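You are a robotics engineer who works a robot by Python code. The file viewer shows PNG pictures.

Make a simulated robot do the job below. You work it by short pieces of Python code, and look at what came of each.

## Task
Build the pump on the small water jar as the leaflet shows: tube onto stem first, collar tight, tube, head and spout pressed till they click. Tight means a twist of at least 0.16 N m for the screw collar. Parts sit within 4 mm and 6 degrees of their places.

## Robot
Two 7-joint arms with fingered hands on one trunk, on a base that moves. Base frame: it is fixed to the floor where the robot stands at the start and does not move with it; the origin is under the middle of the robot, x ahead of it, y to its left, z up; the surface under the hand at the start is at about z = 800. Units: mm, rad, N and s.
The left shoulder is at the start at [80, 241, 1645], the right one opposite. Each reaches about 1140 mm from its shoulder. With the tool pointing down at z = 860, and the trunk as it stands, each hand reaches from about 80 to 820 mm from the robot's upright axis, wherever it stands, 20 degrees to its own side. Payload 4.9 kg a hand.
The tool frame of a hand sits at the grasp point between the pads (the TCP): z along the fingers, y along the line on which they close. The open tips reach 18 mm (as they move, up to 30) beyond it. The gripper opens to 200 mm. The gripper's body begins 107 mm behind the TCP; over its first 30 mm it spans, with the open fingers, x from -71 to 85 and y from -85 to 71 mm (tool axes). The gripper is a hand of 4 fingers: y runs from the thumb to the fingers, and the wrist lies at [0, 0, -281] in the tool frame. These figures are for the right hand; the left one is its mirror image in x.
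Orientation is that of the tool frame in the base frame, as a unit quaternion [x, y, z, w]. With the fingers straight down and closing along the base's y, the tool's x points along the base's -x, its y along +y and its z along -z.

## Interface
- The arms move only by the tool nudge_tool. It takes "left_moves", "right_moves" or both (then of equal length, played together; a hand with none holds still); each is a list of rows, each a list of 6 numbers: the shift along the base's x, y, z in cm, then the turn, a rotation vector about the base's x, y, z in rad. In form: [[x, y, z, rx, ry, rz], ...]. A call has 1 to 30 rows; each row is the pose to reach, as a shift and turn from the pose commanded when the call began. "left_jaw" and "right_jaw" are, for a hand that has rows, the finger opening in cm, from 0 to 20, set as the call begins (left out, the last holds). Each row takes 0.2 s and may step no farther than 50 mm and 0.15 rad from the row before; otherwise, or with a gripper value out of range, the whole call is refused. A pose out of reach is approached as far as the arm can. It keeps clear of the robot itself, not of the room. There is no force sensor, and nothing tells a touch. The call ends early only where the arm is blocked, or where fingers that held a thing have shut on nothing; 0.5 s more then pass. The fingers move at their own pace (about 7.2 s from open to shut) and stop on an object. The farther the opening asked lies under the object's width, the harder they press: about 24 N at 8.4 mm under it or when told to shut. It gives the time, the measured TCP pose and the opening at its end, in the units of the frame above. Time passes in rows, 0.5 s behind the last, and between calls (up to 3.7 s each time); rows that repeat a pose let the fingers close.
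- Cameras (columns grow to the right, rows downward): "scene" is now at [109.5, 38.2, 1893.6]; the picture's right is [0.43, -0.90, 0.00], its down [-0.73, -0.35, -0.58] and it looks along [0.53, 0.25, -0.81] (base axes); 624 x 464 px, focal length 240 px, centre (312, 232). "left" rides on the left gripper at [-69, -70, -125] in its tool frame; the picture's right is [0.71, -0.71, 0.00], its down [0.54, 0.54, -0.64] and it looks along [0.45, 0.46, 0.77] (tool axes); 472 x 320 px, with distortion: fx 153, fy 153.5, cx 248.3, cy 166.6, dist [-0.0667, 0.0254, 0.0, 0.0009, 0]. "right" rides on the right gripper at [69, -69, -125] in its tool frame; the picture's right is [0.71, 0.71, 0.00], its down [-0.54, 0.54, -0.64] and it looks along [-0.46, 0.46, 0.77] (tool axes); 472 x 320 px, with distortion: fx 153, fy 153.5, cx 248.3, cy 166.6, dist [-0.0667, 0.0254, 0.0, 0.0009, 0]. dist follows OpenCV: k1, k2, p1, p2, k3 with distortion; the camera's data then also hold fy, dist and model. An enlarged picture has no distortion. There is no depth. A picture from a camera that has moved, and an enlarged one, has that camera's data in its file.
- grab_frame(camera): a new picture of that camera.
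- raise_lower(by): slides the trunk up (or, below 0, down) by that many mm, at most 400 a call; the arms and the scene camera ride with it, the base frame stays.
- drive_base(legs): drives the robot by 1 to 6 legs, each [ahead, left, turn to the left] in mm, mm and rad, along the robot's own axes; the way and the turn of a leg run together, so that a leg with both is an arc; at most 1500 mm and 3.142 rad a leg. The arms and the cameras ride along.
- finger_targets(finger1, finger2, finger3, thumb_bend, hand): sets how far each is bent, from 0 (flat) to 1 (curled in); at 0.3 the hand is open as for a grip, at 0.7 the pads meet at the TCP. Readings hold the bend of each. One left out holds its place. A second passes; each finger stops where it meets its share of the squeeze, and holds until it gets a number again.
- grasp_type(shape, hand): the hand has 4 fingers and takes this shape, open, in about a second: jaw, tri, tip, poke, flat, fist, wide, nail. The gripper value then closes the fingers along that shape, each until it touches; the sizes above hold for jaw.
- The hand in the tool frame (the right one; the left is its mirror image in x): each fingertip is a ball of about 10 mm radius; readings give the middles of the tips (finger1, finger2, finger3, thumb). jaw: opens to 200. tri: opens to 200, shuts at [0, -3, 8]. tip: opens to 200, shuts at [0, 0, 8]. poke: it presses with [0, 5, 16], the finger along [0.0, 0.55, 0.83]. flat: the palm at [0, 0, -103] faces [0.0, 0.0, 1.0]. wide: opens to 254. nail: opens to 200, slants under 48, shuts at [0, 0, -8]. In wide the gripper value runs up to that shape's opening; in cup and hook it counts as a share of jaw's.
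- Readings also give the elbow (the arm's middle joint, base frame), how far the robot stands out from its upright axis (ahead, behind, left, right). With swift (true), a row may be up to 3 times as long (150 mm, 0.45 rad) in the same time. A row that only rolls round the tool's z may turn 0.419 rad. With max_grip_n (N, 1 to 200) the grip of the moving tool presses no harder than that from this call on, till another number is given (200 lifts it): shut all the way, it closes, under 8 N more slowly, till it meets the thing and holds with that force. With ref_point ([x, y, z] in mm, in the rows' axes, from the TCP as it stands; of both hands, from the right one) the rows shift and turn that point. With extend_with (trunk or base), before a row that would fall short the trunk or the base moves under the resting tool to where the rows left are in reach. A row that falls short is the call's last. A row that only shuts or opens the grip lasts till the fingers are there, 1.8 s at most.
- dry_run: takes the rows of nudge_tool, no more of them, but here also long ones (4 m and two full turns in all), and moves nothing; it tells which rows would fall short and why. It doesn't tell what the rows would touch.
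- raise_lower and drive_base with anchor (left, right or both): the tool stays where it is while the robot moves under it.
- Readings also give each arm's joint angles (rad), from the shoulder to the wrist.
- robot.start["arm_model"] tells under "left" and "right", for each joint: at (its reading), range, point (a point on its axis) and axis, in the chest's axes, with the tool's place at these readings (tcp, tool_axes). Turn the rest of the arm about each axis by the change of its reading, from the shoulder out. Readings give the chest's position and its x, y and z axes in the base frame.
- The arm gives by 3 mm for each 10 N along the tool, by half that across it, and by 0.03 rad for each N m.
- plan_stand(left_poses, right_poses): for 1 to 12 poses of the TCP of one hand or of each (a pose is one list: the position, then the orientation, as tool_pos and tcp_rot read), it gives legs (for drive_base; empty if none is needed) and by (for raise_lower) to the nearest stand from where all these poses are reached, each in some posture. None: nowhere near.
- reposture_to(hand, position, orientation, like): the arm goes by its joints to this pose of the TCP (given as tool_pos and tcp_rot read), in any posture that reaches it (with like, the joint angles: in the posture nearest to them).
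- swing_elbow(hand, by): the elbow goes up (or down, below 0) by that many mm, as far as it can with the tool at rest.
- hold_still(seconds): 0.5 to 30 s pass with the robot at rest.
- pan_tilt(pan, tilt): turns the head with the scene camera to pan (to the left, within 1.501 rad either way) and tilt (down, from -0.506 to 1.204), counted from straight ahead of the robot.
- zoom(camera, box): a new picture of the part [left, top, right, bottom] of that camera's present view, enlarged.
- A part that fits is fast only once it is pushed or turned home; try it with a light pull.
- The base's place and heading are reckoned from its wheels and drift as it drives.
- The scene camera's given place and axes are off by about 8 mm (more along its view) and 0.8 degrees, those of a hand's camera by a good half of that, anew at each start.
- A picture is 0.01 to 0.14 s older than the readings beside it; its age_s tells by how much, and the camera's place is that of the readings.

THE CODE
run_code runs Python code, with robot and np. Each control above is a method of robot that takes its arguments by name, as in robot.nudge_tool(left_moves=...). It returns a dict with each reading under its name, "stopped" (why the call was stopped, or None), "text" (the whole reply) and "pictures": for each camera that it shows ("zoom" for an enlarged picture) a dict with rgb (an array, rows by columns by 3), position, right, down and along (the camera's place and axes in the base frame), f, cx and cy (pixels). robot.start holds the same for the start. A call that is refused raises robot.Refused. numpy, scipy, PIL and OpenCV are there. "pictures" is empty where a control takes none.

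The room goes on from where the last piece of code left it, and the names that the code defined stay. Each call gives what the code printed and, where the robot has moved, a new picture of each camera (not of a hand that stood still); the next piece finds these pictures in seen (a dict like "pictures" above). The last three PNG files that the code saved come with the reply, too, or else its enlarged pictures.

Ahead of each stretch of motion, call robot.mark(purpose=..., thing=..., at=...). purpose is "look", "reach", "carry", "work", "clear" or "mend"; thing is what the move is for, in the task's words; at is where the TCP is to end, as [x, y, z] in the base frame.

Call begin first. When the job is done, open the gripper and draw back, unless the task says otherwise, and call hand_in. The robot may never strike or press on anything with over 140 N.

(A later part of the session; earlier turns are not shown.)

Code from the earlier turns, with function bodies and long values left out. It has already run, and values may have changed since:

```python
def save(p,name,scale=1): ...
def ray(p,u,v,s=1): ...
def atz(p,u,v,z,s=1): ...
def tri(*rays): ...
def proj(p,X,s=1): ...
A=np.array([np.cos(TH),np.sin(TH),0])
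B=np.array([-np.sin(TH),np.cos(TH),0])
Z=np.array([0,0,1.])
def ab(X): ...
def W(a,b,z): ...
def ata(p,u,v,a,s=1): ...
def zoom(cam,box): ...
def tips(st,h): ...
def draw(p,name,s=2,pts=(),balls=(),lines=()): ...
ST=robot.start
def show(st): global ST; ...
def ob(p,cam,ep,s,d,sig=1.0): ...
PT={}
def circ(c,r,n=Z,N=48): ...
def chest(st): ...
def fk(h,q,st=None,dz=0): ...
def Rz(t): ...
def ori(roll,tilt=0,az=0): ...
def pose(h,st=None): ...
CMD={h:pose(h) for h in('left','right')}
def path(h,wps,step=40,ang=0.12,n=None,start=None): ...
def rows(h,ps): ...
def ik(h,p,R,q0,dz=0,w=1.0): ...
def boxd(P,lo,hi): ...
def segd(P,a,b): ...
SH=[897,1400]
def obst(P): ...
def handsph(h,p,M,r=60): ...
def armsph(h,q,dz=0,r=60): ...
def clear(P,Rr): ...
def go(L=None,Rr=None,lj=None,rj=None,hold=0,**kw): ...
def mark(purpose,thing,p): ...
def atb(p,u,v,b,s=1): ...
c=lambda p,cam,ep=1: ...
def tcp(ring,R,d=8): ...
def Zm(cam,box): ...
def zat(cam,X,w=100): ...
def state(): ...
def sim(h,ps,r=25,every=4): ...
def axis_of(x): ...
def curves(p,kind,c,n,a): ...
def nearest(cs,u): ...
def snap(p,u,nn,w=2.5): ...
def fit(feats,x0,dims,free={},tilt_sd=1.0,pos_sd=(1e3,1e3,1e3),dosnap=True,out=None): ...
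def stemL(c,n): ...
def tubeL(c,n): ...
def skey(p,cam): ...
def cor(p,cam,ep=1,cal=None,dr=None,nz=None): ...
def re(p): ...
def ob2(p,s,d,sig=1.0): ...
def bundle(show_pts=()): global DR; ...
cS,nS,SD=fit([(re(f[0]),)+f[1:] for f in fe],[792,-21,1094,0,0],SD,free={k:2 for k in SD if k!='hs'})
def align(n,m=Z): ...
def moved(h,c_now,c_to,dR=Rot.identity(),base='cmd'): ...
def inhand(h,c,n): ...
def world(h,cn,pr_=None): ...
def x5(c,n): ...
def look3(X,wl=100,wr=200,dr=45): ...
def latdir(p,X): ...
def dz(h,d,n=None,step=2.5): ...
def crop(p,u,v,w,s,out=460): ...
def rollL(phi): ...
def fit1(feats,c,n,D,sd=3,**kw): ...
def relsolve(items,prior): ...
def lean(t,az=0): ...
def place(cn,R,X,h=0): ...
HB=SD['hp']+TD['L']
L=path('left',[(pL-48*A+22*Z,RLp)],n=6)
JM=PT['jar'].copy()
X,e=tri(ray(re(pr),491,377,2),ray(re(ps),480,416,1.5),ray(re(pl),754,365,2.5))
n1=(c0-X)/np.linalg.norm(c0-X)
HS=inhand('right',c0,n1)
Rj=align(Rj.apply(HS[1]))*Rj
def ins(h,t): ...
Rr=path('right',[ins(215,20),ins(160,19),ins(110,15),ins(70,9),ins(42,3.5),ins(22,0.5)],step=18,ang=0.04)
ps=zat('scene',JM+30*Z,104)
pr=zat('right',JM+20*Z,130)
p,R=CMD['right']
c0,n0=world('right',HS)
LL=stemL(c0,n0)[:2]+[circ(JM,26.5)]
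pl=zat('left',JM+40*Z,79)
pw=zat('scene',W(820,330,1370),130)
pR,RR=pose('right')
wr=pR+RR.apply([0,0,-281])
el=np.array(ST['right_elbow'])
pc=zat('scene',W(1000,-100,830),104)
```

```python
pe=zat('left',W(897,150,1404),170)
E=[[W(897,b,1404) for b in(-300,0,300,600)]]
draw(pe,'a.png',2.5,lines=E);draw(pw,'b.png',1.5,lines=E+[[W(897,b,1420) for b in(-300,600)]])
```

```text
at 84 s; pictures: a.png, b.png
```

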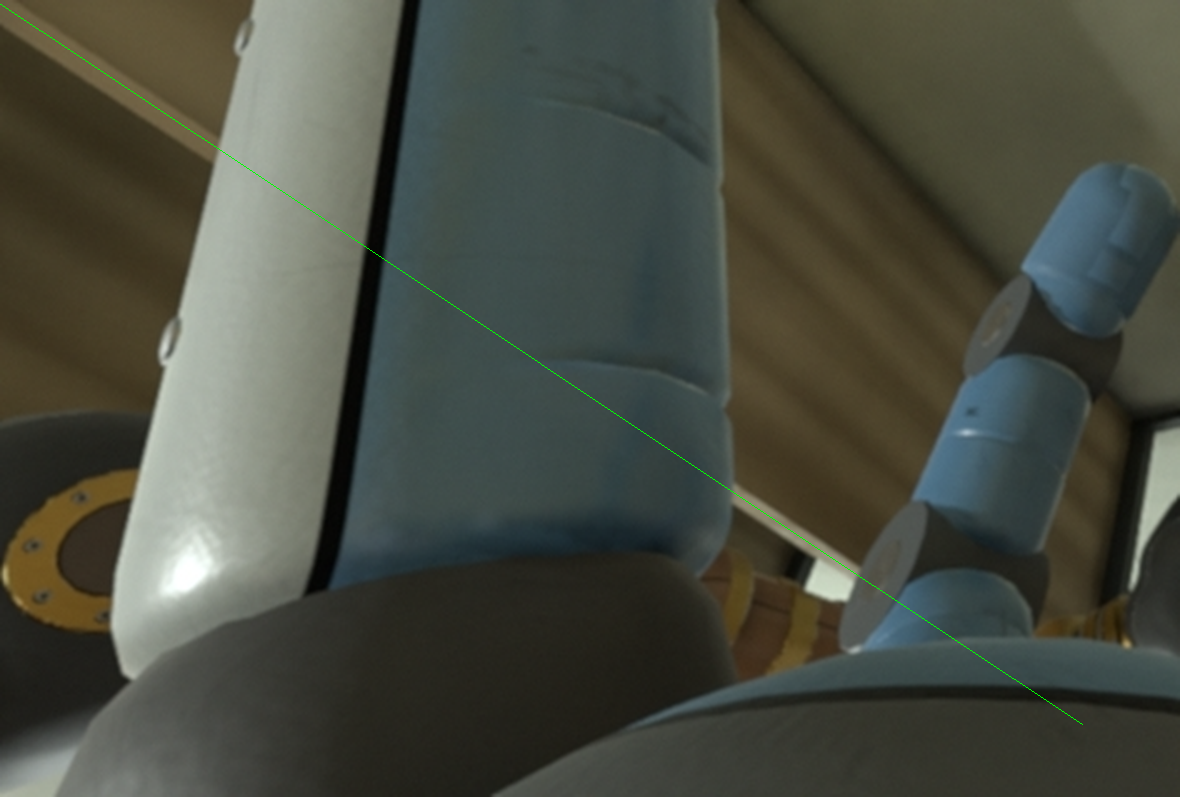

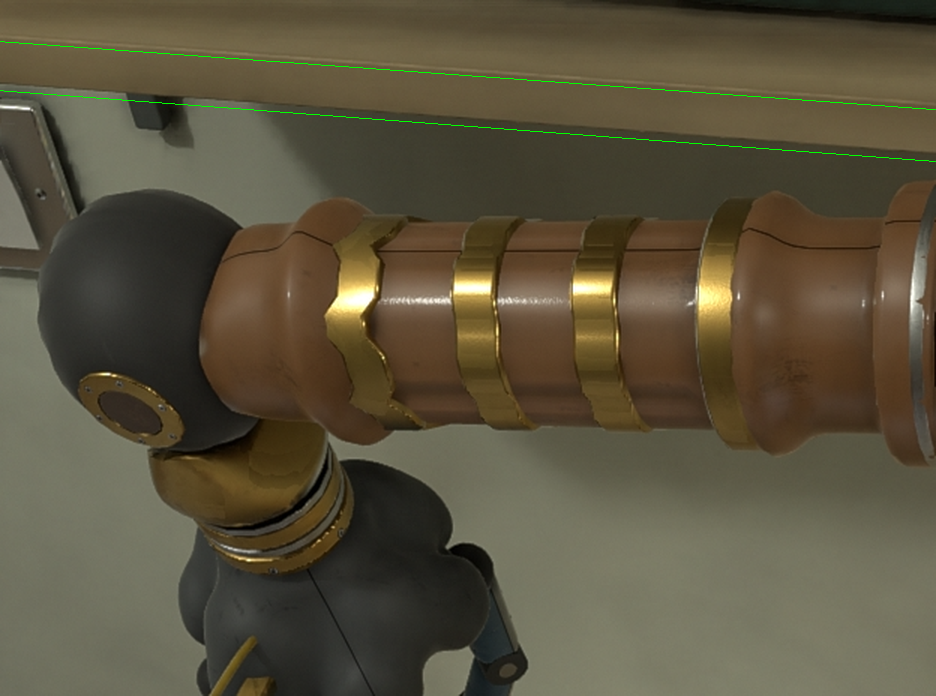

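```python
SH[:]=[900,1403]
def handsph(h,p,M,r=60):
    S=[];sx=1 if h=='right' else -1
    for d in([1,0],[0,1],[-1,0],[0,-1]):
        d=np.array(d)
        for rr,z,rad in((45,-95,14),((45+ (38+r*.6))/2,-65,13),(38+r*.6,-35,14),(20+r*.82,-8,12),(r,8,10)): S.append((*(d*rr),z,rad))
    S+=[(0,0,-140,66),(0,0,-200,40),(0,0,-240,38),(0,0,-281,43),(sx*72,-72,-135,22)]
    S=np.array(S,float);return S[:,:3]@M.T+p,S[:,3]
def armsph(h,q,dz=0,r=60):
    p,M,pts=fk(h,q,dz=dz);P,Rr=handsph(h,p,M,r)
    t=np.linspace(0.15,0.85,6)[:,None];t2=np.linspace(-.2,0.85,8)[:,None]
    return np.r_[P,pts[1]+t*(pts[3]-pts[1]),pts[[3]],pts[4]+t2*(pts[5]-pts[4])],np.r_[Rr,[68]*6,60,[48,44]+[39]*6]
def sim(h,ps,r=25,every=4,q=None):
    q=np.array(ST[h+'_joint angles']) if q is None else q;mn={}
    for i,(p,R) in enumerate(ps):
        q,e=ik(h,p,R,q);P,Rr=armsph(h,q,r=r);c=clear(P,Rr)
        o='left' if h=='right' else 'right';P2,r2=armsph(o,ST[o+'_joint angles'],r=ST[o+'_opening']/2+10)
        c['other']=int((np.linalg.norm(P[:,None]-P2[None],axis=2)-Rr[:,None]-r2[None]).min());c['ik']=-round(e)
        for k in c: mn[k]=min(mn.get(k,1e9),c[k])
        if i%every==every-1 or i==len(ps)-1: print(i,np.round(q,2).tolist(),'shelf',c['shelf'])
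    print('min',mn);return q
PC=PT['collar'].copy();PC=(PC+atz(pc,963,593,PC[2],2))/2;print('collar',ab(PC),'rim',ab(atz(pc,1075,600,815,2)),ab(atz(pc,252,320,815,2)),ab(atz(pc,450,250,815,2)))
RC=ori(45,7,-90);GC=np.r_[PC[:2],803.7+15.3]
p,R=CMD['right'];bk=-(np.cos(-.17)*A+np.sin(-.17)*B)
P1=path('right',[(p+60*bk+8*Z,R),(p+85*bk+15*Z-90*B,Rz(.15)*R),(W(850,90,1095),ori(-20,12,-20)),(W(900,-140,1020),ori(20,7,-60)),(tcp(GC+55*Z,RC),RC),(tcp(GC+28*Z,RC),RC)],step=40,ang=.13)
print(len(P1));q=sim('right',P1,r=47,every=8)
HC=(RC.inv().apply(PC-tcp(GC,RC)),RC.inv().apply(Z));RCj=Rz(np.radians(100))*RC
AX=JM.copy()
def col(zt,t): return place(HC,lean(t)*RCj,np.r_[AX[:2],zt-2],-2)
P2=path('right',[(tcp(GC+60*Z,RC),RC),(W(880,-100,1050),ori(85,10,-40)),(W(890,200,1170),lean(10)*Rz(-.3)*RCj),col(1166,13)],start=(tcp(GC,RC),RC))
print(len(P2));q=sim('right',P2,r=43,every=8,q=q)
P3=[col(z,t) for z,t in((1150,13),(1130,12),(1115,11),(1100,9),(1090,7),(1083,4.5),(1078,3),(1072,1),(1066,0))]
q=sim('right',P3,r=43,every=1,q=q)
P4=[place(HC,Rz(-t)*RCj,np.r_[AX[:2],1064]) for t in np.arange(.2,5.4,.2)]
q=sim('right',P4,r=43,every=5,q=q)
```

```text
collar [ 958.2 -218.8  829.3] rim [ 972.7 -264.6  815. ] [1061.    34.2  815. ] [1109.2  -42.2  815. ]
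22
7 [0.51, 1.66, -1.74, 1.96, 1.36, -1.44, 0.63] shelf 51
15 [1.05, 1.68, -1.89, 1.96, 1.44, -1.29, -0.68] shelf 49
21 [0.98, 1.45, -2.09, 1.46, 1.39, -1.13, -1.58] shelf 135
min {'shelf': 42, 'wall': 113, 'table': 30, 'leaf': 41, 'jar': 54, 'other': 78, 'ik': 0}
22
7 [1.01, 1.78, -1.92, 2.04, 1.42, -1.23, -1.83] shelf 48
15 [0.49, 1.87, -1.76, 1.88, 1.5, -1.32, -2.2] shelf 40
21 [-0.01, 1.77, -1.82, 1.3, 1.48, -1.34, -2.57] shelf 17
min {'shelf': 17, 'wall': 113, 'table': 43, 'leaf': 124, 'jar': 103, 'other': 93, 'ik': 0}
0 [-0.01, 1.75, -1.83, 1.3, 1.46, -1.33, -2.56] shelf 23
1 [-0.02, 1.72, -1.84, 1.29, 1.46, -1.31, -2.56] shelf 20
2 [-0.02, 1.7, -1.85, 1.27, 1.46, -1.3, -2.58] shelf 19
3 [-0.02, 1.67, -1.84, 1.24, 1.48, -1.3, -2.61] shelf 17
4 [-0.03, 1.65, -1.84, 1.21, 1.5, -1.3, -2.64] shelf 15
5 [-0.03, 1.63, -1.82, 1.16, 1.53, -1.31, -2.68] shelf 11
6 [-0.04, 1.62, -1.82, 1.14, 1.55, -1.32, -2.71] shelf 11
7 [-0.05, 1.61, -1.81, 1.1, 1.58, -1.33, -2.75] shelf 10
8 [-0.05, 1.59, -1.8, 1.08, 1.59, -1.33, -2.77] shelf 12
min {'shelf': 10, 'wall': 104, 'table': 239, 'leaf': 112, 'jar': 15, 'other': 317, 'ik': 0}
4 [-0.16, 1.58, -1.83, 0.9, 1.64, -1.44, -1.85] shelf 12
9 [-0.24, 1.56, -1.82, 0.66, 1.73, -1.53, -1.01] shelf 7
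14 [-0.22, 1.55, -1.79, 0.63, 1.82, -1.51, -0.07] shelf 4
19 [-0.09, 1.58, -1.82, 0.85, 1.86, -1.36, 1.0] shelf -3
24 [-0.02, 1.64, -1.91, 1.05, 1.83, -1.2, 2.12] shelf -4
25 [-0.02, 1.66, -1.93, 1.08, 1.83, -1.18, 2.35] shelf -3
min {'shelf': -5, 'wall': 103, 'table': 237, 'leaf': 102, 'jar': 13, 'other': 307, 'ik': 0}
at 84 s; pictures: none, as the robot has not moved
```

```python
p,R=CMD['right']
P1=path('right',[(p+60*bk+8*Z,R),(p+85*bk+15*Z-90*B,Rz(.15)*R),(W(850,90,1095),ori(-20,12,-20)),(W(900,-140,1025),ori(20,7,-60)),(tcp(GC+122*Z,RC),RC)],step=40,ang=.13)
mark('clear','stem',P1[1][0])
st=go(None,[(p,R)],rj=76)
ref8={'l':zat('left',JM+40*Z,79),'r':zat('right',JM+35*Z,150)}
mark('reach','collar',tcp(GC,RC))
st=go(None,P1)
st=robot.raise_lower(by=-90,anchor='left');show(st)
CMD['right']=(CMD['right'][0]-90*Z,CMD['right'][1]);print(ab(pose('right')[0]-CMD['right'][0]))
ref8['l2']=zat('left',JM+40*Z,79);ref8['s']=zat('scene',JM+10*Z,104)
pr=zat('right',PC,200)
draw(ref8['r'],'a.png',2);draw(ref8['s'],'b.png',2);draw(pr,'c.png',2,lines=[circ(PC,10),circ(PC,32.5),circ(PC-25.5*Z,33)])
```

```text
t 86.1 stopped None base [171.5, 155.3, 0.402] chest z 1415.3
left abz [732.9 -20.8 947.1] zax [1.0, 0.007, -0.009] yax [0.005, 0.404, 0.915] open 100.4 q [0.14, 0.4, -1.82, 1.65, -1.18, -1.5, 2.01] elb [400.  386.8 998.6]
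right abz [ 924.1  431.6 1086.7] zax [0.297, -0.046, -0.954] yax [0.796, 0.563, 0.221] open 76.6 q [-0.03, 1.57, -1.71, 1.24, 1.31, -1.46, 0.92] elb [ 751.1   41.1 1408.4]
right err [-1.1  1.4 -0.3] [ 1.9 -0.7 -4.2] tips [[47.2, 1.0, 7.7], [-0.5, 47.7, 7.8], [-47.8, 0.0, 7.7], [0.3, -47.7, 8.8]]
t 90.6 stopped None base [171.5, 155.3, 0.402] chest z 1413.2
left abz [734.2 -21.2 946.6] zax [1.0, 0.007, -0.009] yax [0.005, 0.404, 0.915] open 100.5 q [0.15, 0.4, -1.83, 1.65, -1.18, -1.5, 2.01] elb [398.2 389.2 995. ]
right abz [ 959.  -219.1  949. ] zax [-0.004, -0.12, -0.993] yax [-0.707, 0.703, -0.082] open 76.6 q [1.04, 1.59, -2.0, 1.61, 1.48, -1.23, -1.56] elb [ 654.5 -412.  1399.8]
right err [ 0.8 -1.2  0.1] [ 2.   3.4 -1. ] tips [[47.2, 1.0, 7.7], [-0.5, 47.7, 7.8], [-47.8, 0.0, 7.7], [0.3, -47.7, 8.8]]
t 92.7 stopped None base [171.5, 155.3, 0.402] chest z 1324.8
left abz [734.6 -21.4 947.2] zax [1.0, 0.007, -0.009] yax [0.005, 0.404, 0.915] open 100.5 q [0.13, 0.44, -1.77, 1.85, -1.13, -1.54, 1.81] elb [421.1 392.  917.6]
right abz [ 958.5 -217.5  860.4] zax [0.002, -0.124, -0.992] yax [-0.706, 0.702, -0.089] open 76.6 q [1.04, 1.6, -2.01, 1.61, 1.48, -1.22, -1.55] elb [ 656.3 -412.  1317. ]
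[0.3 0.4 1.5]
at 93 s; pictures: scene, right, a.png, b.png, c.png
```

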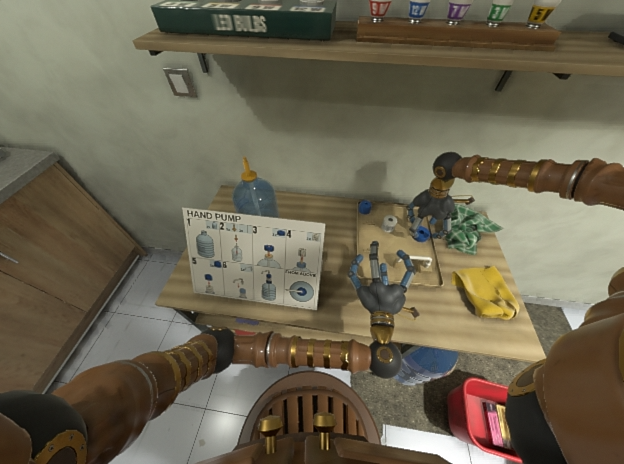

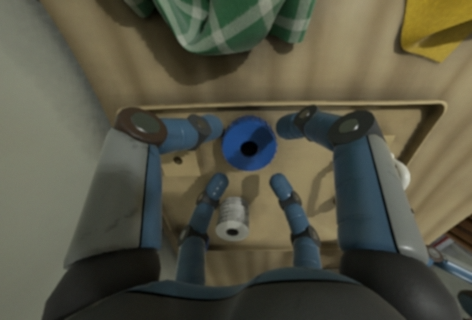

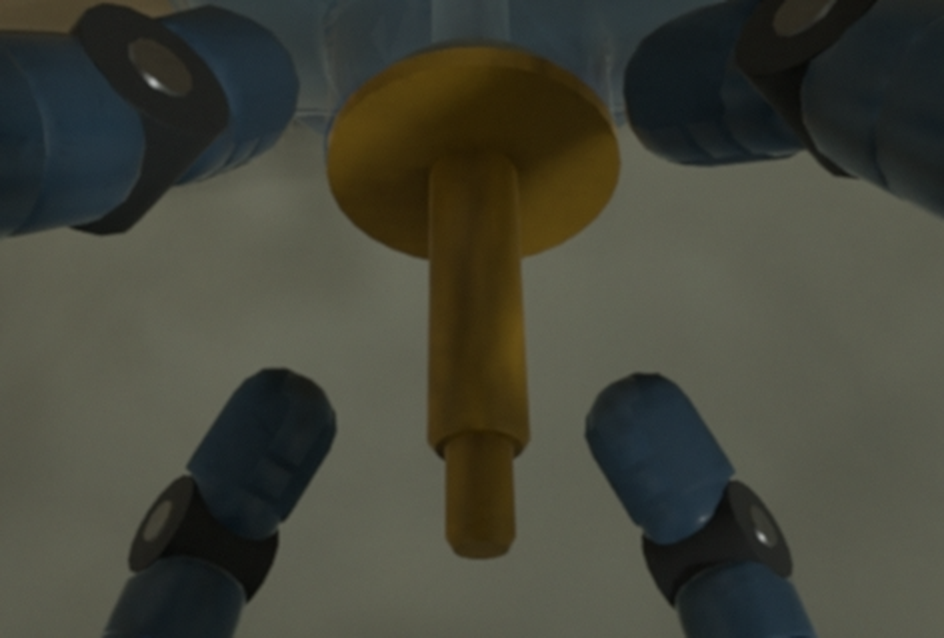

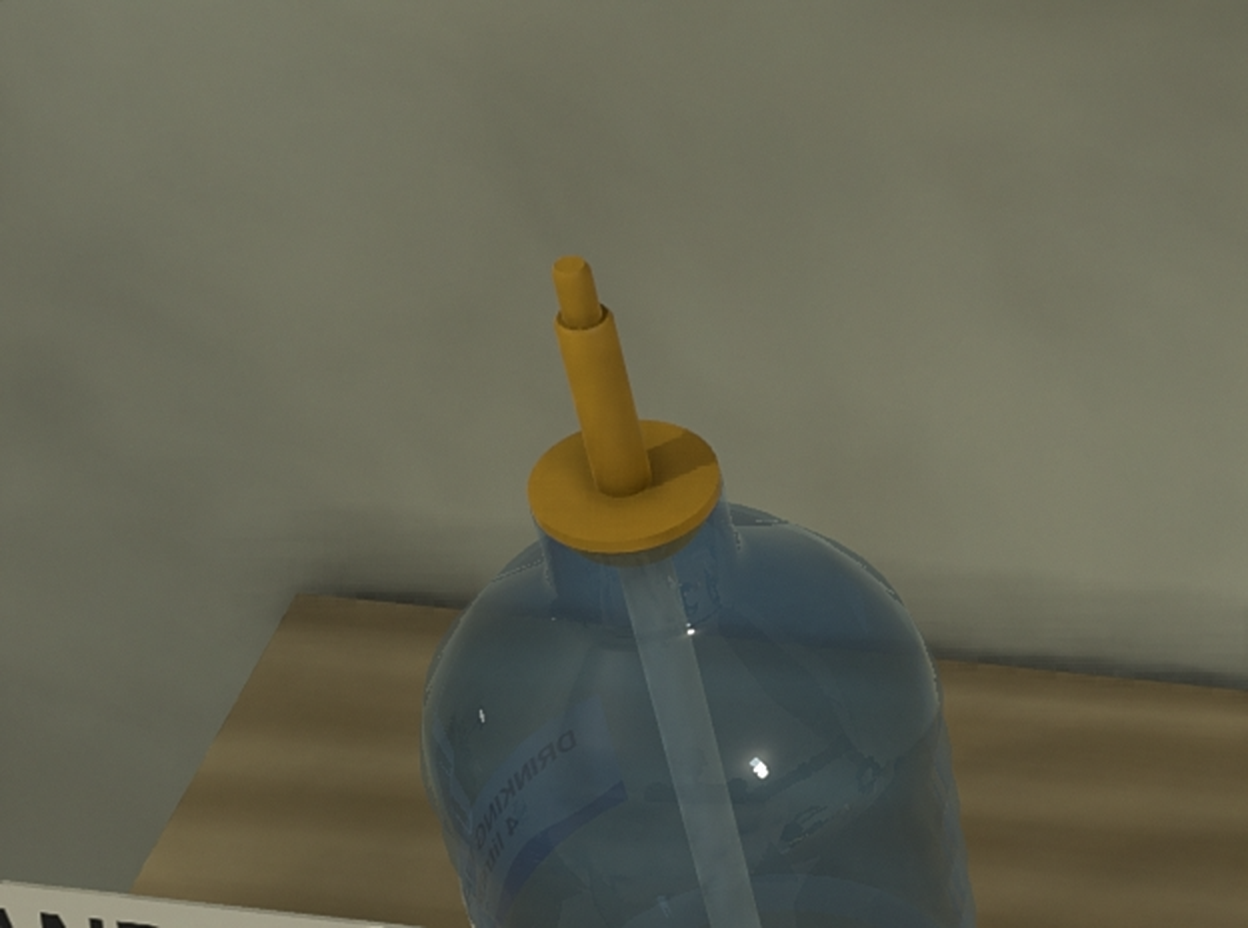

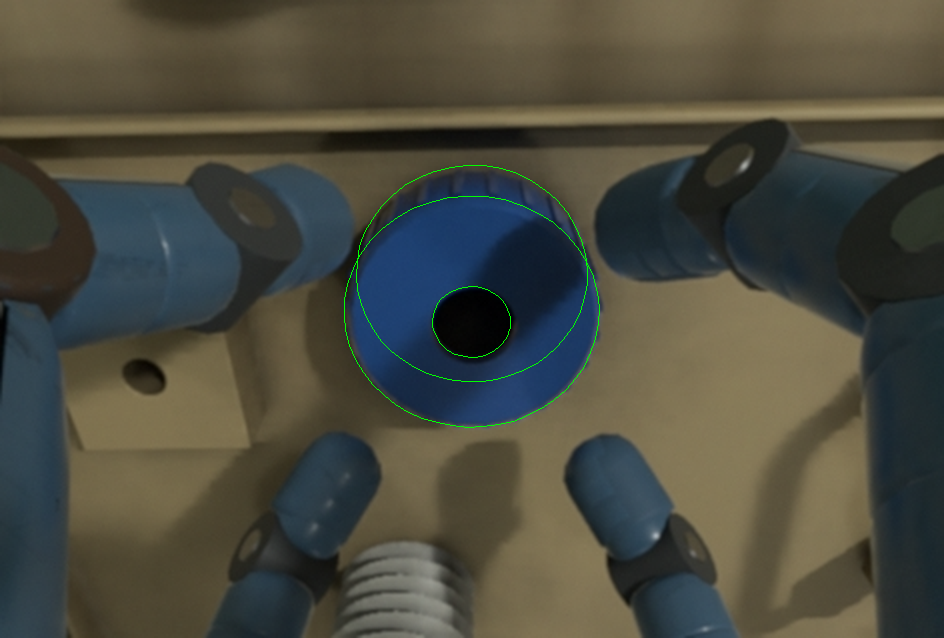

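```python
GC=GC+W(-0.5,0.6,0)
st=go(None,path('right',[(tcp(GC,RC),RC)],n=5))
st=go(None,[CMD['right']],rj=0,max_grip_n=12)
def colL(c,n): return [circ(c,10,n),circ(c,32,n),circ(c-25.5*n,32.5,n)]
HC=inhand('right',np.r_[GC[:2],829.3],Z)
mark('carry','collar',col(1066,0)[0])
st=go(None,dz('right',55,n=4))
c0,n0=world('right',HC)
pr=zat('right',c0,130);pl=zat('left',c0,79);ps=zat('scene',c0,104)
draw(pr,'a.png',2.5,lines=colL(c0,n0));draw(ps,'b.png',2,lines=colL(c0,n0));draw(ref8['l2'],'c.png',2.5)
```

```text
t 94.8 stopped None base [171.5, 155.3, 0.402] chest z 1324.7
left abz [734.7 -21.5 946.8] zax [1.0, 0.007, -0.009] yax [0.005, 0.404, 0.915] open 100.5 q [0.13, 0.44, -1.77, 1.85, -1.13, -1.54, 1.81] elb [421.1 392.  917.6]
right abz [ 958.2 -216.7  829.1] zax [0.002, -0.124, -0.992] yax [-0.706, 0.702, -0.089] open 76.6 q [1.03, 1.54, -2.03, 1.58, 1.44, -1.2, -1.55] elb [ 657.  -407.  1295.6]
right err [0.4 0.6 2.2] [-2.5 -2.1 -0.6] tips [[47.2, 1.0, 7.7], [-0.5, 47.7, 7.8], [-47.8, 0.0, 7.7], [0.3, -47.7, 8.8]]
t 96.2 stopped None base [171.5, 155.3, 0.402] chest z 1324.7
left abz [734.7 -21.6 946.8] zax [1.0, 0.007, -0.009] yax [0.005, 0.404, 0.915] open 100.5 q [0.13, 0.44, -1.77, 1.85, -1.13, -1.54, 1.81] elb [421.1 392.  917.6]
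right abz [ 958.2 -216.8  828.9] zax [0.002, -0.124, -0.992] yax [-0.706, 0.702, -0.089] open 62.0 q [1.03, 1.54, -2.03, 1.58, 1.44, -1.2, -1.55] elb [ 657.  -407.  1295.6]
right err [0.5 0.4 2. ] [-2.5 -2.1 -0.6] tips [[38.9, 0.6, 6.8], [0.1, 41.5, 6.5], [-40.5, 0.2, 7.3], [-0.1, -38.1, 7.1]]
t 97.4 stopped None base [171.5, 155.3, 0.402] chest z 1328.1
left abz [733.2 -20.6 946.2] zax [1.0, 0.007, -0.009] yax [0.005, 0.404, 0.915] open 100.5 q [0.14, 0.43, -1.77, 1.85, -1.13, -1.54, 1.82] elb [416.7 391.8 917.8]
right abz [ 956.5 -215.6  882.5] zax [0.004, -0.124, -0.992] yax [-0.705, 0.703, -0.091] open 62.0 q [1.04, 1.62, -1.99, 1.63, 1.5, -1.24, -1.55] elb [ 655.3 -412.6 1332.7]
right err [-1.2  1.6  0.6] [-2.  -4.1 -2.3] tips [[38.9, 0.6, 6.8], [0.1, 41.5, 6.5], [-40.5, 0.2, 7.3], [-0.1, -38.1, 7.1]]
at 97 s; pictures: scene, right, a.png, b.png, c.png
```

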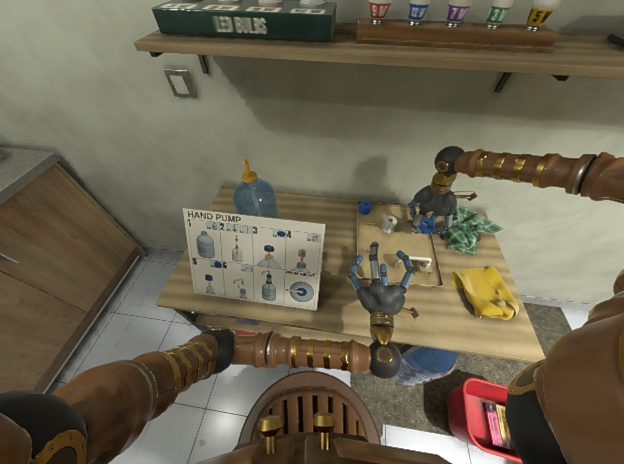

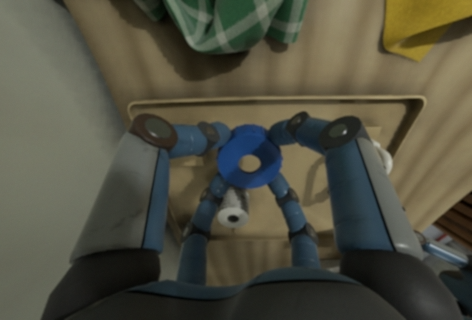

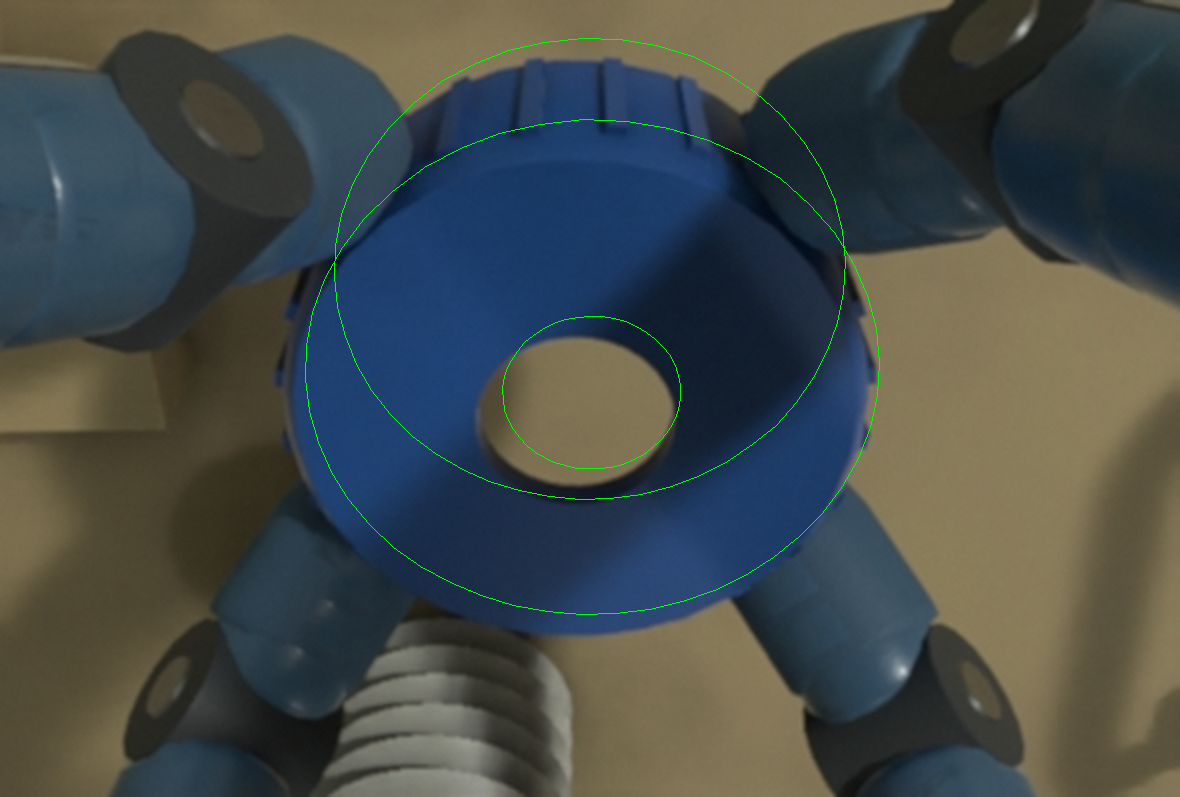

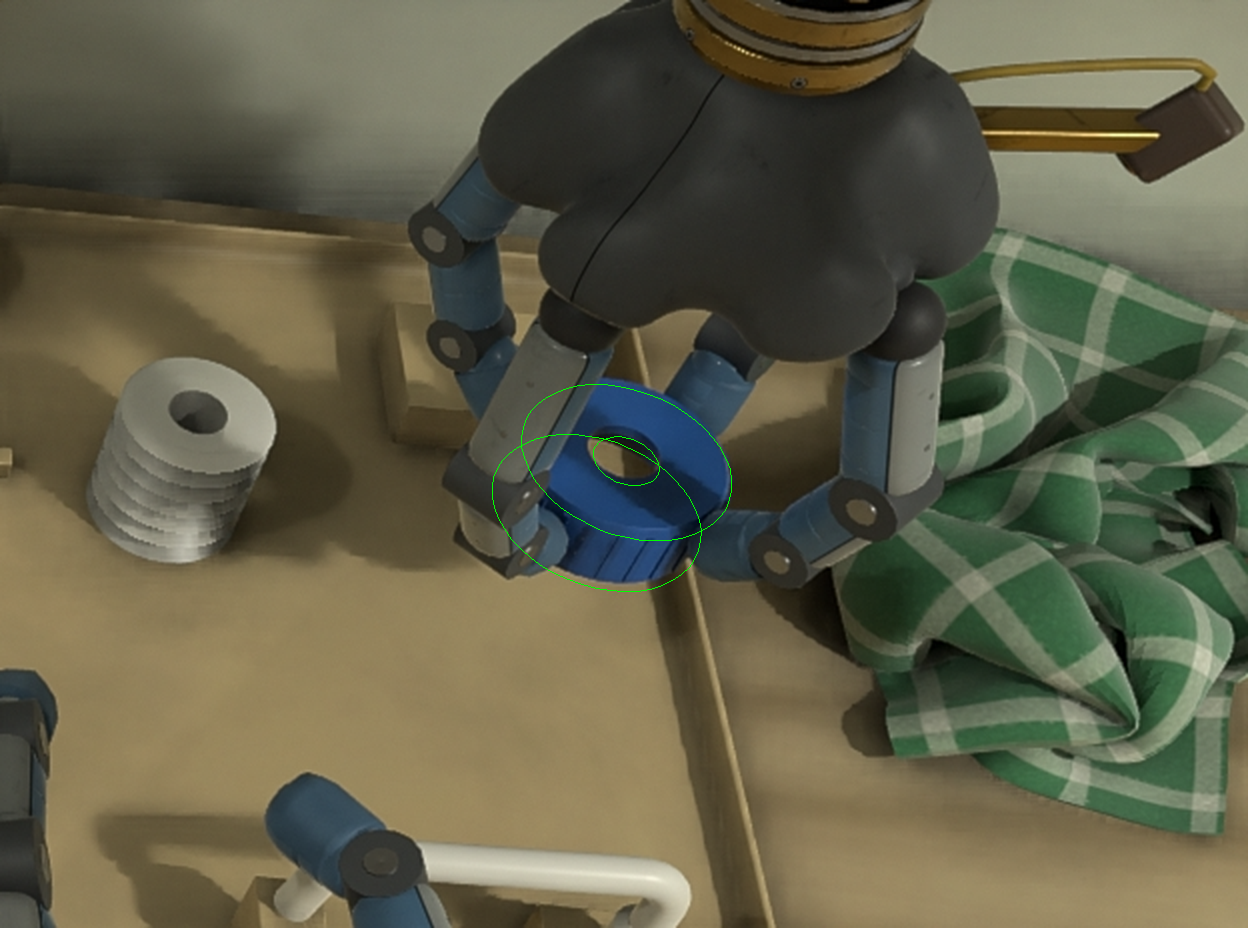

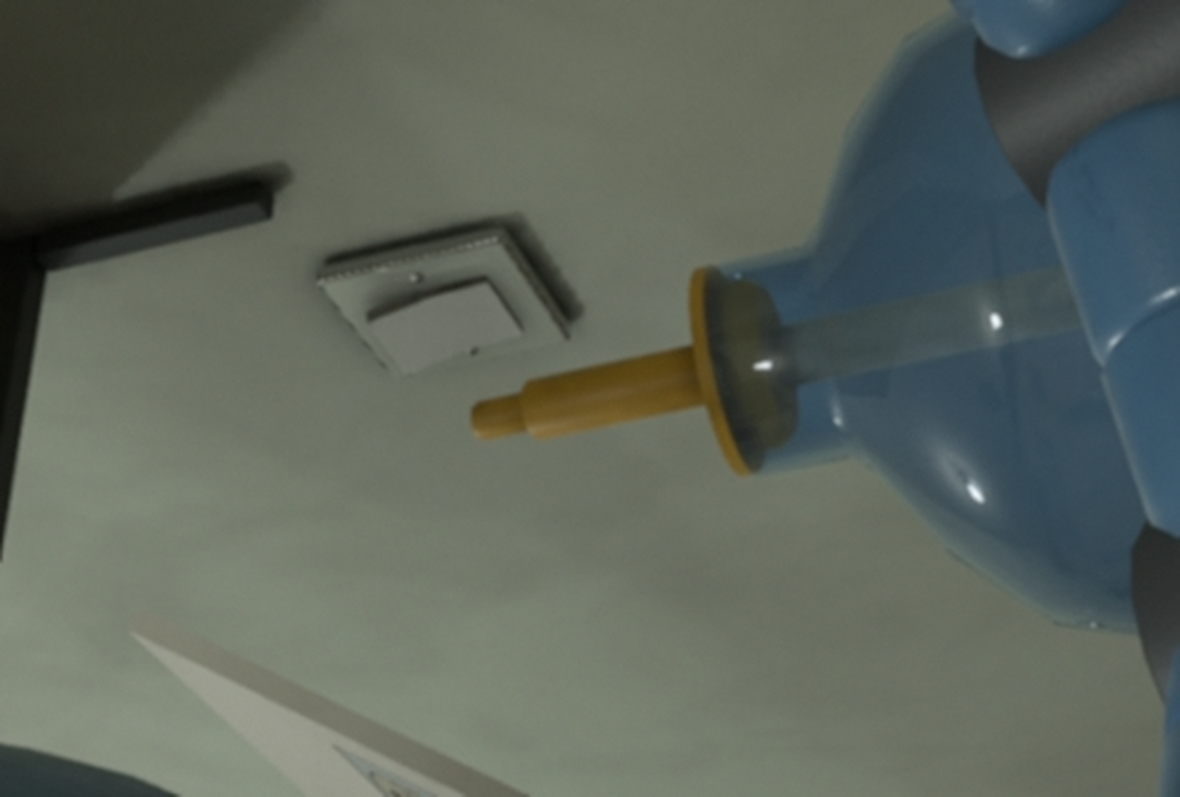

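```python
CD=dict(rh=11,R=32,H=-24,tp=-3)
fc=[(pr,2.5,'c',[0,'rh'],[(576,336),(475,420),(677,420),(576,503),(510,358),(645,360)]),
(pr,2.5,'c',[0,'R'],[(576,161),(450,186),(700,186),(576,636),(460,616),(700,614),(297,460),(858,460)]),
(pr,2.5,'c',['H','R'],[(573,61),(495,72),(650,70)]),
(ps,2,'p',[0],[(623,453)]),(ps,2,'c',[0,'R'],[(630,380),(700,415),(730,470),(640,531)]),(ps,2,'c',['H','R'],[(620,582),(575,574),(660,577)])]
cC,nC,CD=fit(fc,x5(c0,n0),CD,free=dict(rh=.5,R=.3,H=1),tilt_sd=.05)
HC=inhand('right',cC,nC);print(HC[0],np.degrees(np.arccos(-HC[1][2])))
r_,s_,l_=ref8['r'],ref8['s'],ref8['l2']
SD['ht']=71;SD['rt2']=4
fs=[(r_,2,'c',[0,'Rf'],[(328,165),(620,165),(390,246),(560,243)]),(r_,2,'s',['rs',0,60],[(429,300),(523,300),(428,420),(528,420)]),(r_,2,'s',['rtip',50,75],[(446,490),(515,490)]),(r_,2,'c',['ht','rt2'],[(481,559)]),(r_,2,'c',['hs','rs'],[(478,425)]),
(s_,2,'p',['ht'],[(570,266)]),(s_,2,'c',[0,'Rf'],[(529,485),(555,447),(680,426),(718,465)]),(s_,2,'c',['tf','Rf'],[(620,554),(570,546),(690,531)]),(s_,2,'s',['rs',0,60],[(563,360),(622,350),(577,420),(636,410)]),
(l_,2.5,'s',['rs',0,60],[(560,373),(670,351),(570,432),(680,410)]),(l_,2.5,'c',['ht','rt2'],[(471,422)]),(l_,2.5,'c',[0,'Rf'],[(689,300),(718,440)])]
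cJ,nJ,SD=fit(fs,x5(JM+4*Z,Z),SD,free=dict(ht=2,rs=.5,rtip=.3,hs=2),tilt_sd=.003)
AX=cJ.copy();ZF=cJ[2]
def upright(cn,az):
    R=pose('right')[1];R=align(R.apply(cn[1]))*R;zz=ab(R.apply(Z));d=np.radians(az)-np.arctan2(zz[1],zz[0]);print('lean',np.degrees(np.arccos(-zz[2])),'turn',np.degrees(d));return Rz(d)*R
RCj=upright(HC,8)
```

```text
c [957.92, -214.56, 885.37] tilt deg [1.26, 2.78] sd [0.15, 0.24, 0.33] [0.65, 0.51] rms px 0.74 {'rh': np.float64(11.28), 'R': np.float64(32.06), 'H': np.float64(-26.78)}
[-1.5 -0.5 -3. ] 4.5848824691918875
c [929.35, 432.29, 1054.27] tilt deg [0.02, -0.06] sd [0.2, 0.11, 0.33] [0.16, 0.12] rms px 0.57 {'ht': np.float64(70.54), 'rs': np.float64(7.84), 'rtip': np.float64(5.06), 'hs': np.float64(54.28)}
lean 4.584882469191808 turn 79.27555507158185
at 97 s; pictures: none, as the robot has not moved
```

```python
def col(zt,t,piv=-2,d=np.zeros(3)):
    R=lean(t)*RCj;return place(HC,R,np.r_[AX[:2],zt+piv]+d,piv)
P2=path('right',[(W(885,-100,1050),ori(80,10,-40)),(W(885,200,1170),lean(12)*Rz(-.25)*RCj),col(1170,15,-6,-25*B),col(1164,15,-6)])
q=sim('right',P2,r=43,every=30)
P3=[col(z,t,pv) for z,t,pv in((1150,15,-6),(1135,14.5,-2),(1116,14,-2),(1100,12,-2),(1090,9,-10),(1083,7,-18),(1078,5.5,-20),(1072,2.5,-20),(1066,0,-20))]
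q=sim('right',P3,r=43,every=1,q=q)
P4=[place(HC,Rz(-t)*RCj,np.r_[AX[:2],1064]) for t in np.arange(.2,5.2,.2)]
q=sim('right',P4,r=43,every=8,q=q)
st=go(None,P2,hold=0)
c0,n0=world('right',HC);print(ab(c0))
pl=zat('left',AX+70*Z,79);pr=zat('right',c0-10*Z,150);ps=zat('scene',AX+70*Z,104)
LL=colL(c0,n0)+[circ(AX,26.7),circ(AX+70.5*Z,4)]
draw(pl,'a.png',2.5,lines=LL);draw(ps,'b.png',1.5,lines=LL);draw(pr,'c.png',2,lines=LL)
```

```text
19 [-0.02, 1.85, -1.76, 1.25, 1.56, -1.44, -2.27] shelf 15
min {'shelf': 13, 'wall': 135, 'table': 93, 'leaf': 115, 'jar': 100, 'other': 95, 'ik': 0}
0 [-0.02, 1.84, -1.77, 1.25, 1.55, -1.43, -2.26] shelf 21
1 [-0.02, 1.82, -1.78, 1.25, 1.54, -1.41, -2.26] shelf 18
2 [-0.02, 1.8, -1.79, 1.25, 1.53, -1.4, -2.26] shelf 20
3 [-0.03, 1.77, -1.79, 1.22, 1.55, -1.39, -2.28] shelf 18
4 [-0.03, 1.75, -1.78, 1.18, 1.58, -1.4, -2.32] shelf 13
5 [-0.04, 1.73, -1.77, 1.15, 1.6, -1.41, -2.35] shelf 12
6 [-0.04, 1.72, -1.76, 1.12, 1.62, -1.42, -2.37] shelf 12
7 [-0.06, 1.7, -1.75, 1.07, 1.65, -1.44, -2.42] shelf 12
8 [-0.07, 1.68, -1.74, 1.01, 1.68, -1.45, -2.46] shelf 16
min {'shelf': 12, 'wall': 97, 'table': 239, 'leaf': 112, 'jar': 15, 'other': 264, 'ik': 0}
7 [-0.18, 1.68, -1.8, 0.81, 1.77, -1.55, -0.97] shelf 16
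15 [-0.17, 1.68, -1.83, 0.76, 1.9, -1.52, 0.56] shelf 12
23 [-0.08, 1.76, -1.94, 0.97, 1.97, -1.32, 2.24] shelf 3
24 [-0.08, 1.78, -1.96, 0.99, 1.98, -1.3, 2.45] shelf 3
min {'shelf': 3, 'wall': 103, 'table': 237, 'leaf': 103, 'jar': 13, 'other': 264, 'ik': 0}
t 101.8 stopped None base [171.5, 155.4, 0.402] chest z 1324.9
left abz [733.  -19.2 947.4] zax [1.0, 0.006, -0.008] yax [0.005, 0.407, 0.913] open 100.5 q [0.13, 0.43, -1.76, 1.85, -1.13, -1.54, 1.82] elb [415.4 388.5 917.6]
right abz [ 929.5  434.2 1164. ] zax [0.331, 0.007, -0.943] yax [-0.78, -0.561, -0.278] open 61.9 q [0.0, 1.82, -1.67, 1.28, 1.49, -1.51, -2.26] elb [ 746.5   22.3 1428. ]
right err [0.3 3.4 2.9] [-4.6  3.3  0.5] tips [[38.9, 0.6, 6.8], [0.2, 39.6, 7.3], [-40.5, 0.2, 7.3], [-0.1, -38.1, 7.1]]
[ 928.1  435.7 1166.7]
at 102 s; pictures: scene, right, a.png, b.png, c.png
```

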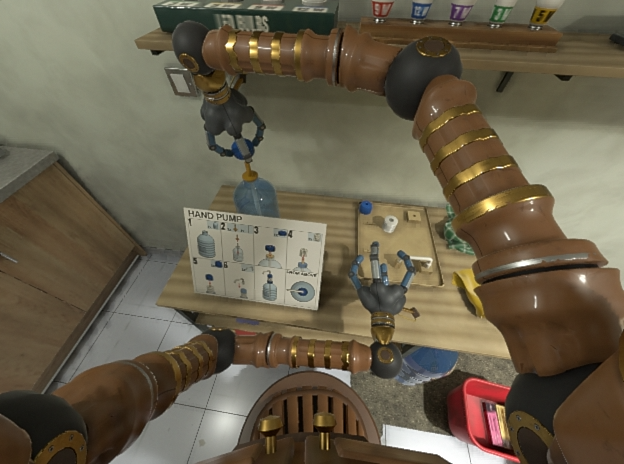

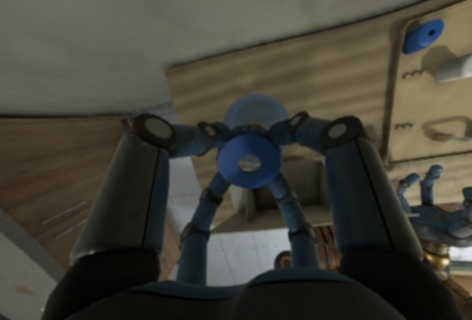

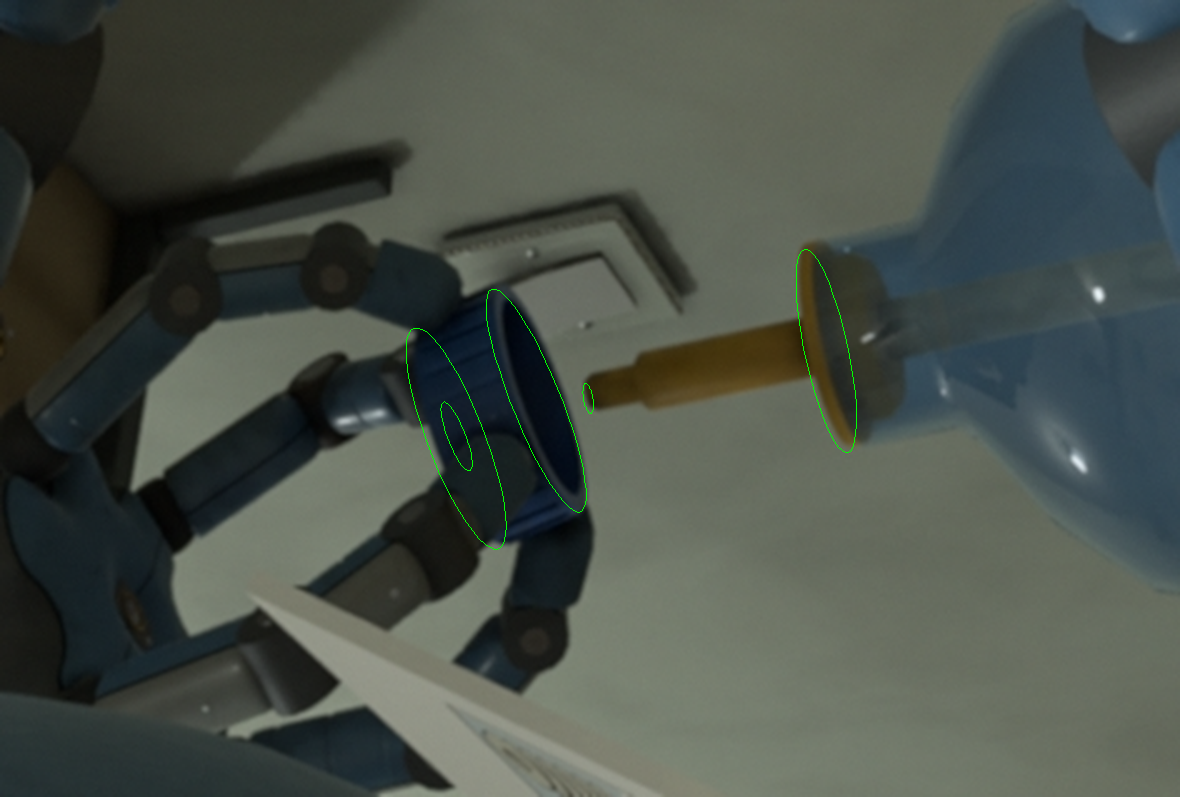

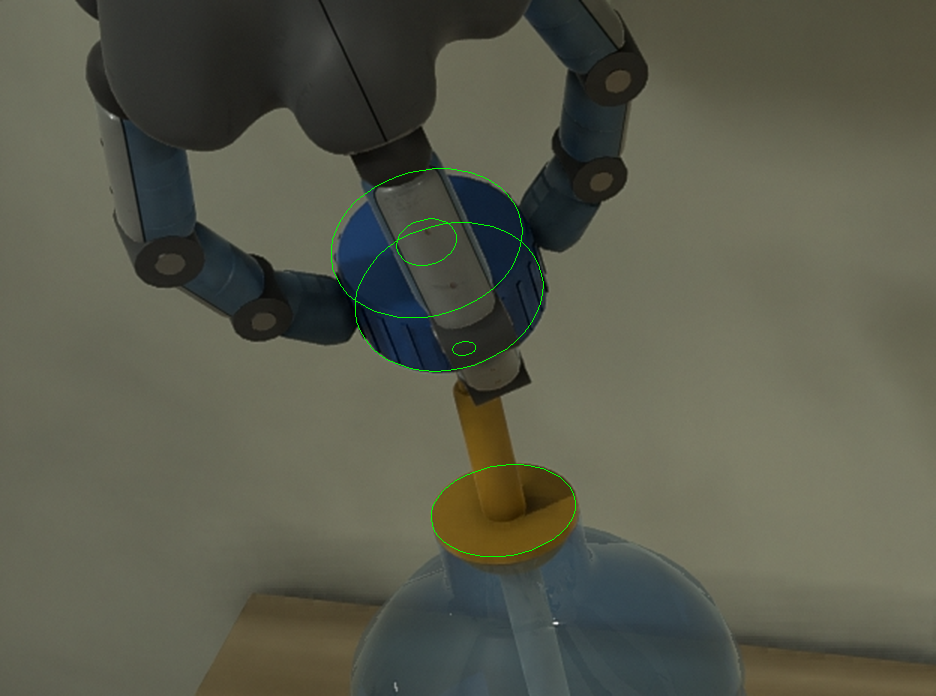

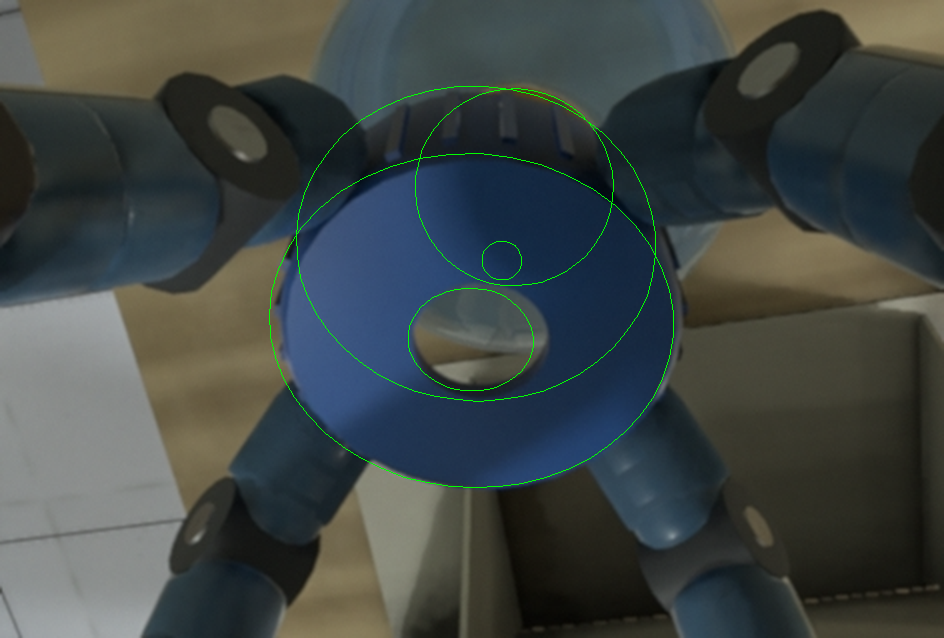

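```python
cC,_=fit1([(pr,2,'c',[0,'rh'],[(480,285),(414,340),(549,340),(480,397)]),(pr,2,'c',[0,'R'],[(480,488),(400,476),(570,472)])],c0,n0,CD,sd=1.5);print(ab(cC-c0),_)
HC=inhand('right',cC,n0);print(HC[0])
st=robot.swing_elbow(hand='right',by=-110);show(st)
st=go(None,path('right',[col(1150,15.5,-6,W(.5,0,0)),col(1120,14.5,-2,W(.5,0,0))],n=6))
print(clear(*armsph('right',ST['right_joint angles'],r=42)))
c0,n0=world('right',HC);print(ab(c0))
pl=zat('left',AX+40*Z,79);pr=zat('right',c0-10*Z,150)
LL=colL(c0,n0)+[circ(AX,26.7),circ(AX+70.5*Z,4)]
draw(pl,'a.png',2,lines=LL);draw(pr,'c.png',2)
```

```text
[-1.3 -1.  -2.1]  px 0.96 
[-1.7  1.7 -1.4]
t 103.3 stopped None base [171.5, 155.3, 0.402] chest z 1322.7
left abz [733.2 -20.1 947.6] zax [1.0, 0.007, -0.007] yax [0.004, 0.406, 0.914] open 100.5 q [0.13, 0.43, -1.76, 1.85, -1.13, -1.54, 1.81] elb [418.5 387.7 912.9]
right abz [ 929.9  433.4 1162.8] zax [0.336, 0.013, -0.942] yax [-0.779, -0.558, -0.285] open 61.9 q [-0.02, 1.53, -1.26, 1.29, 1.09, -1.8, -2.34] elb [ 758.    34.2 1319.4]
t 105.9 stopped None base [171.5, 155.3, 0.402] chest z 1322.7
left abz [733.3 -20.  947.4] zax [1.0, 0.007, -0.007] yax [0.004, 0.406, 0.914] open 100.5 q [0.13, 0.43, -1.76, 1.85, -1.13, -1.54, 1.81] elb [418.5 387.7 912.9]
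right abz [ 932.3  431.3 1120.4] zax [0.327, 0.01, -0.945] yax [-0.781, -0.561, -0.276] open 61.6 q [-0.02, 1.48, -1.28, 1.29, 1.06, -1.76, -2.34] elb [ 752.8   31.  1293.1]
right err [ 0.2 -0.5  1. ] [-1.3 -0.5  1.1] tips [[39.1, 0.2, 8.5], [0.2, 39.6, 7.3], [-40.5, 0.2, 7.3], [-0.1, -38.1, 7.1]]
{'shelf': 23, 'wall': 138, 'table': 291, 'leaf': 124, 'jar': 64}
[ 929.6  431.7 1121. ]
at 106 s; pictures: scene, right, a.png, c.png
```

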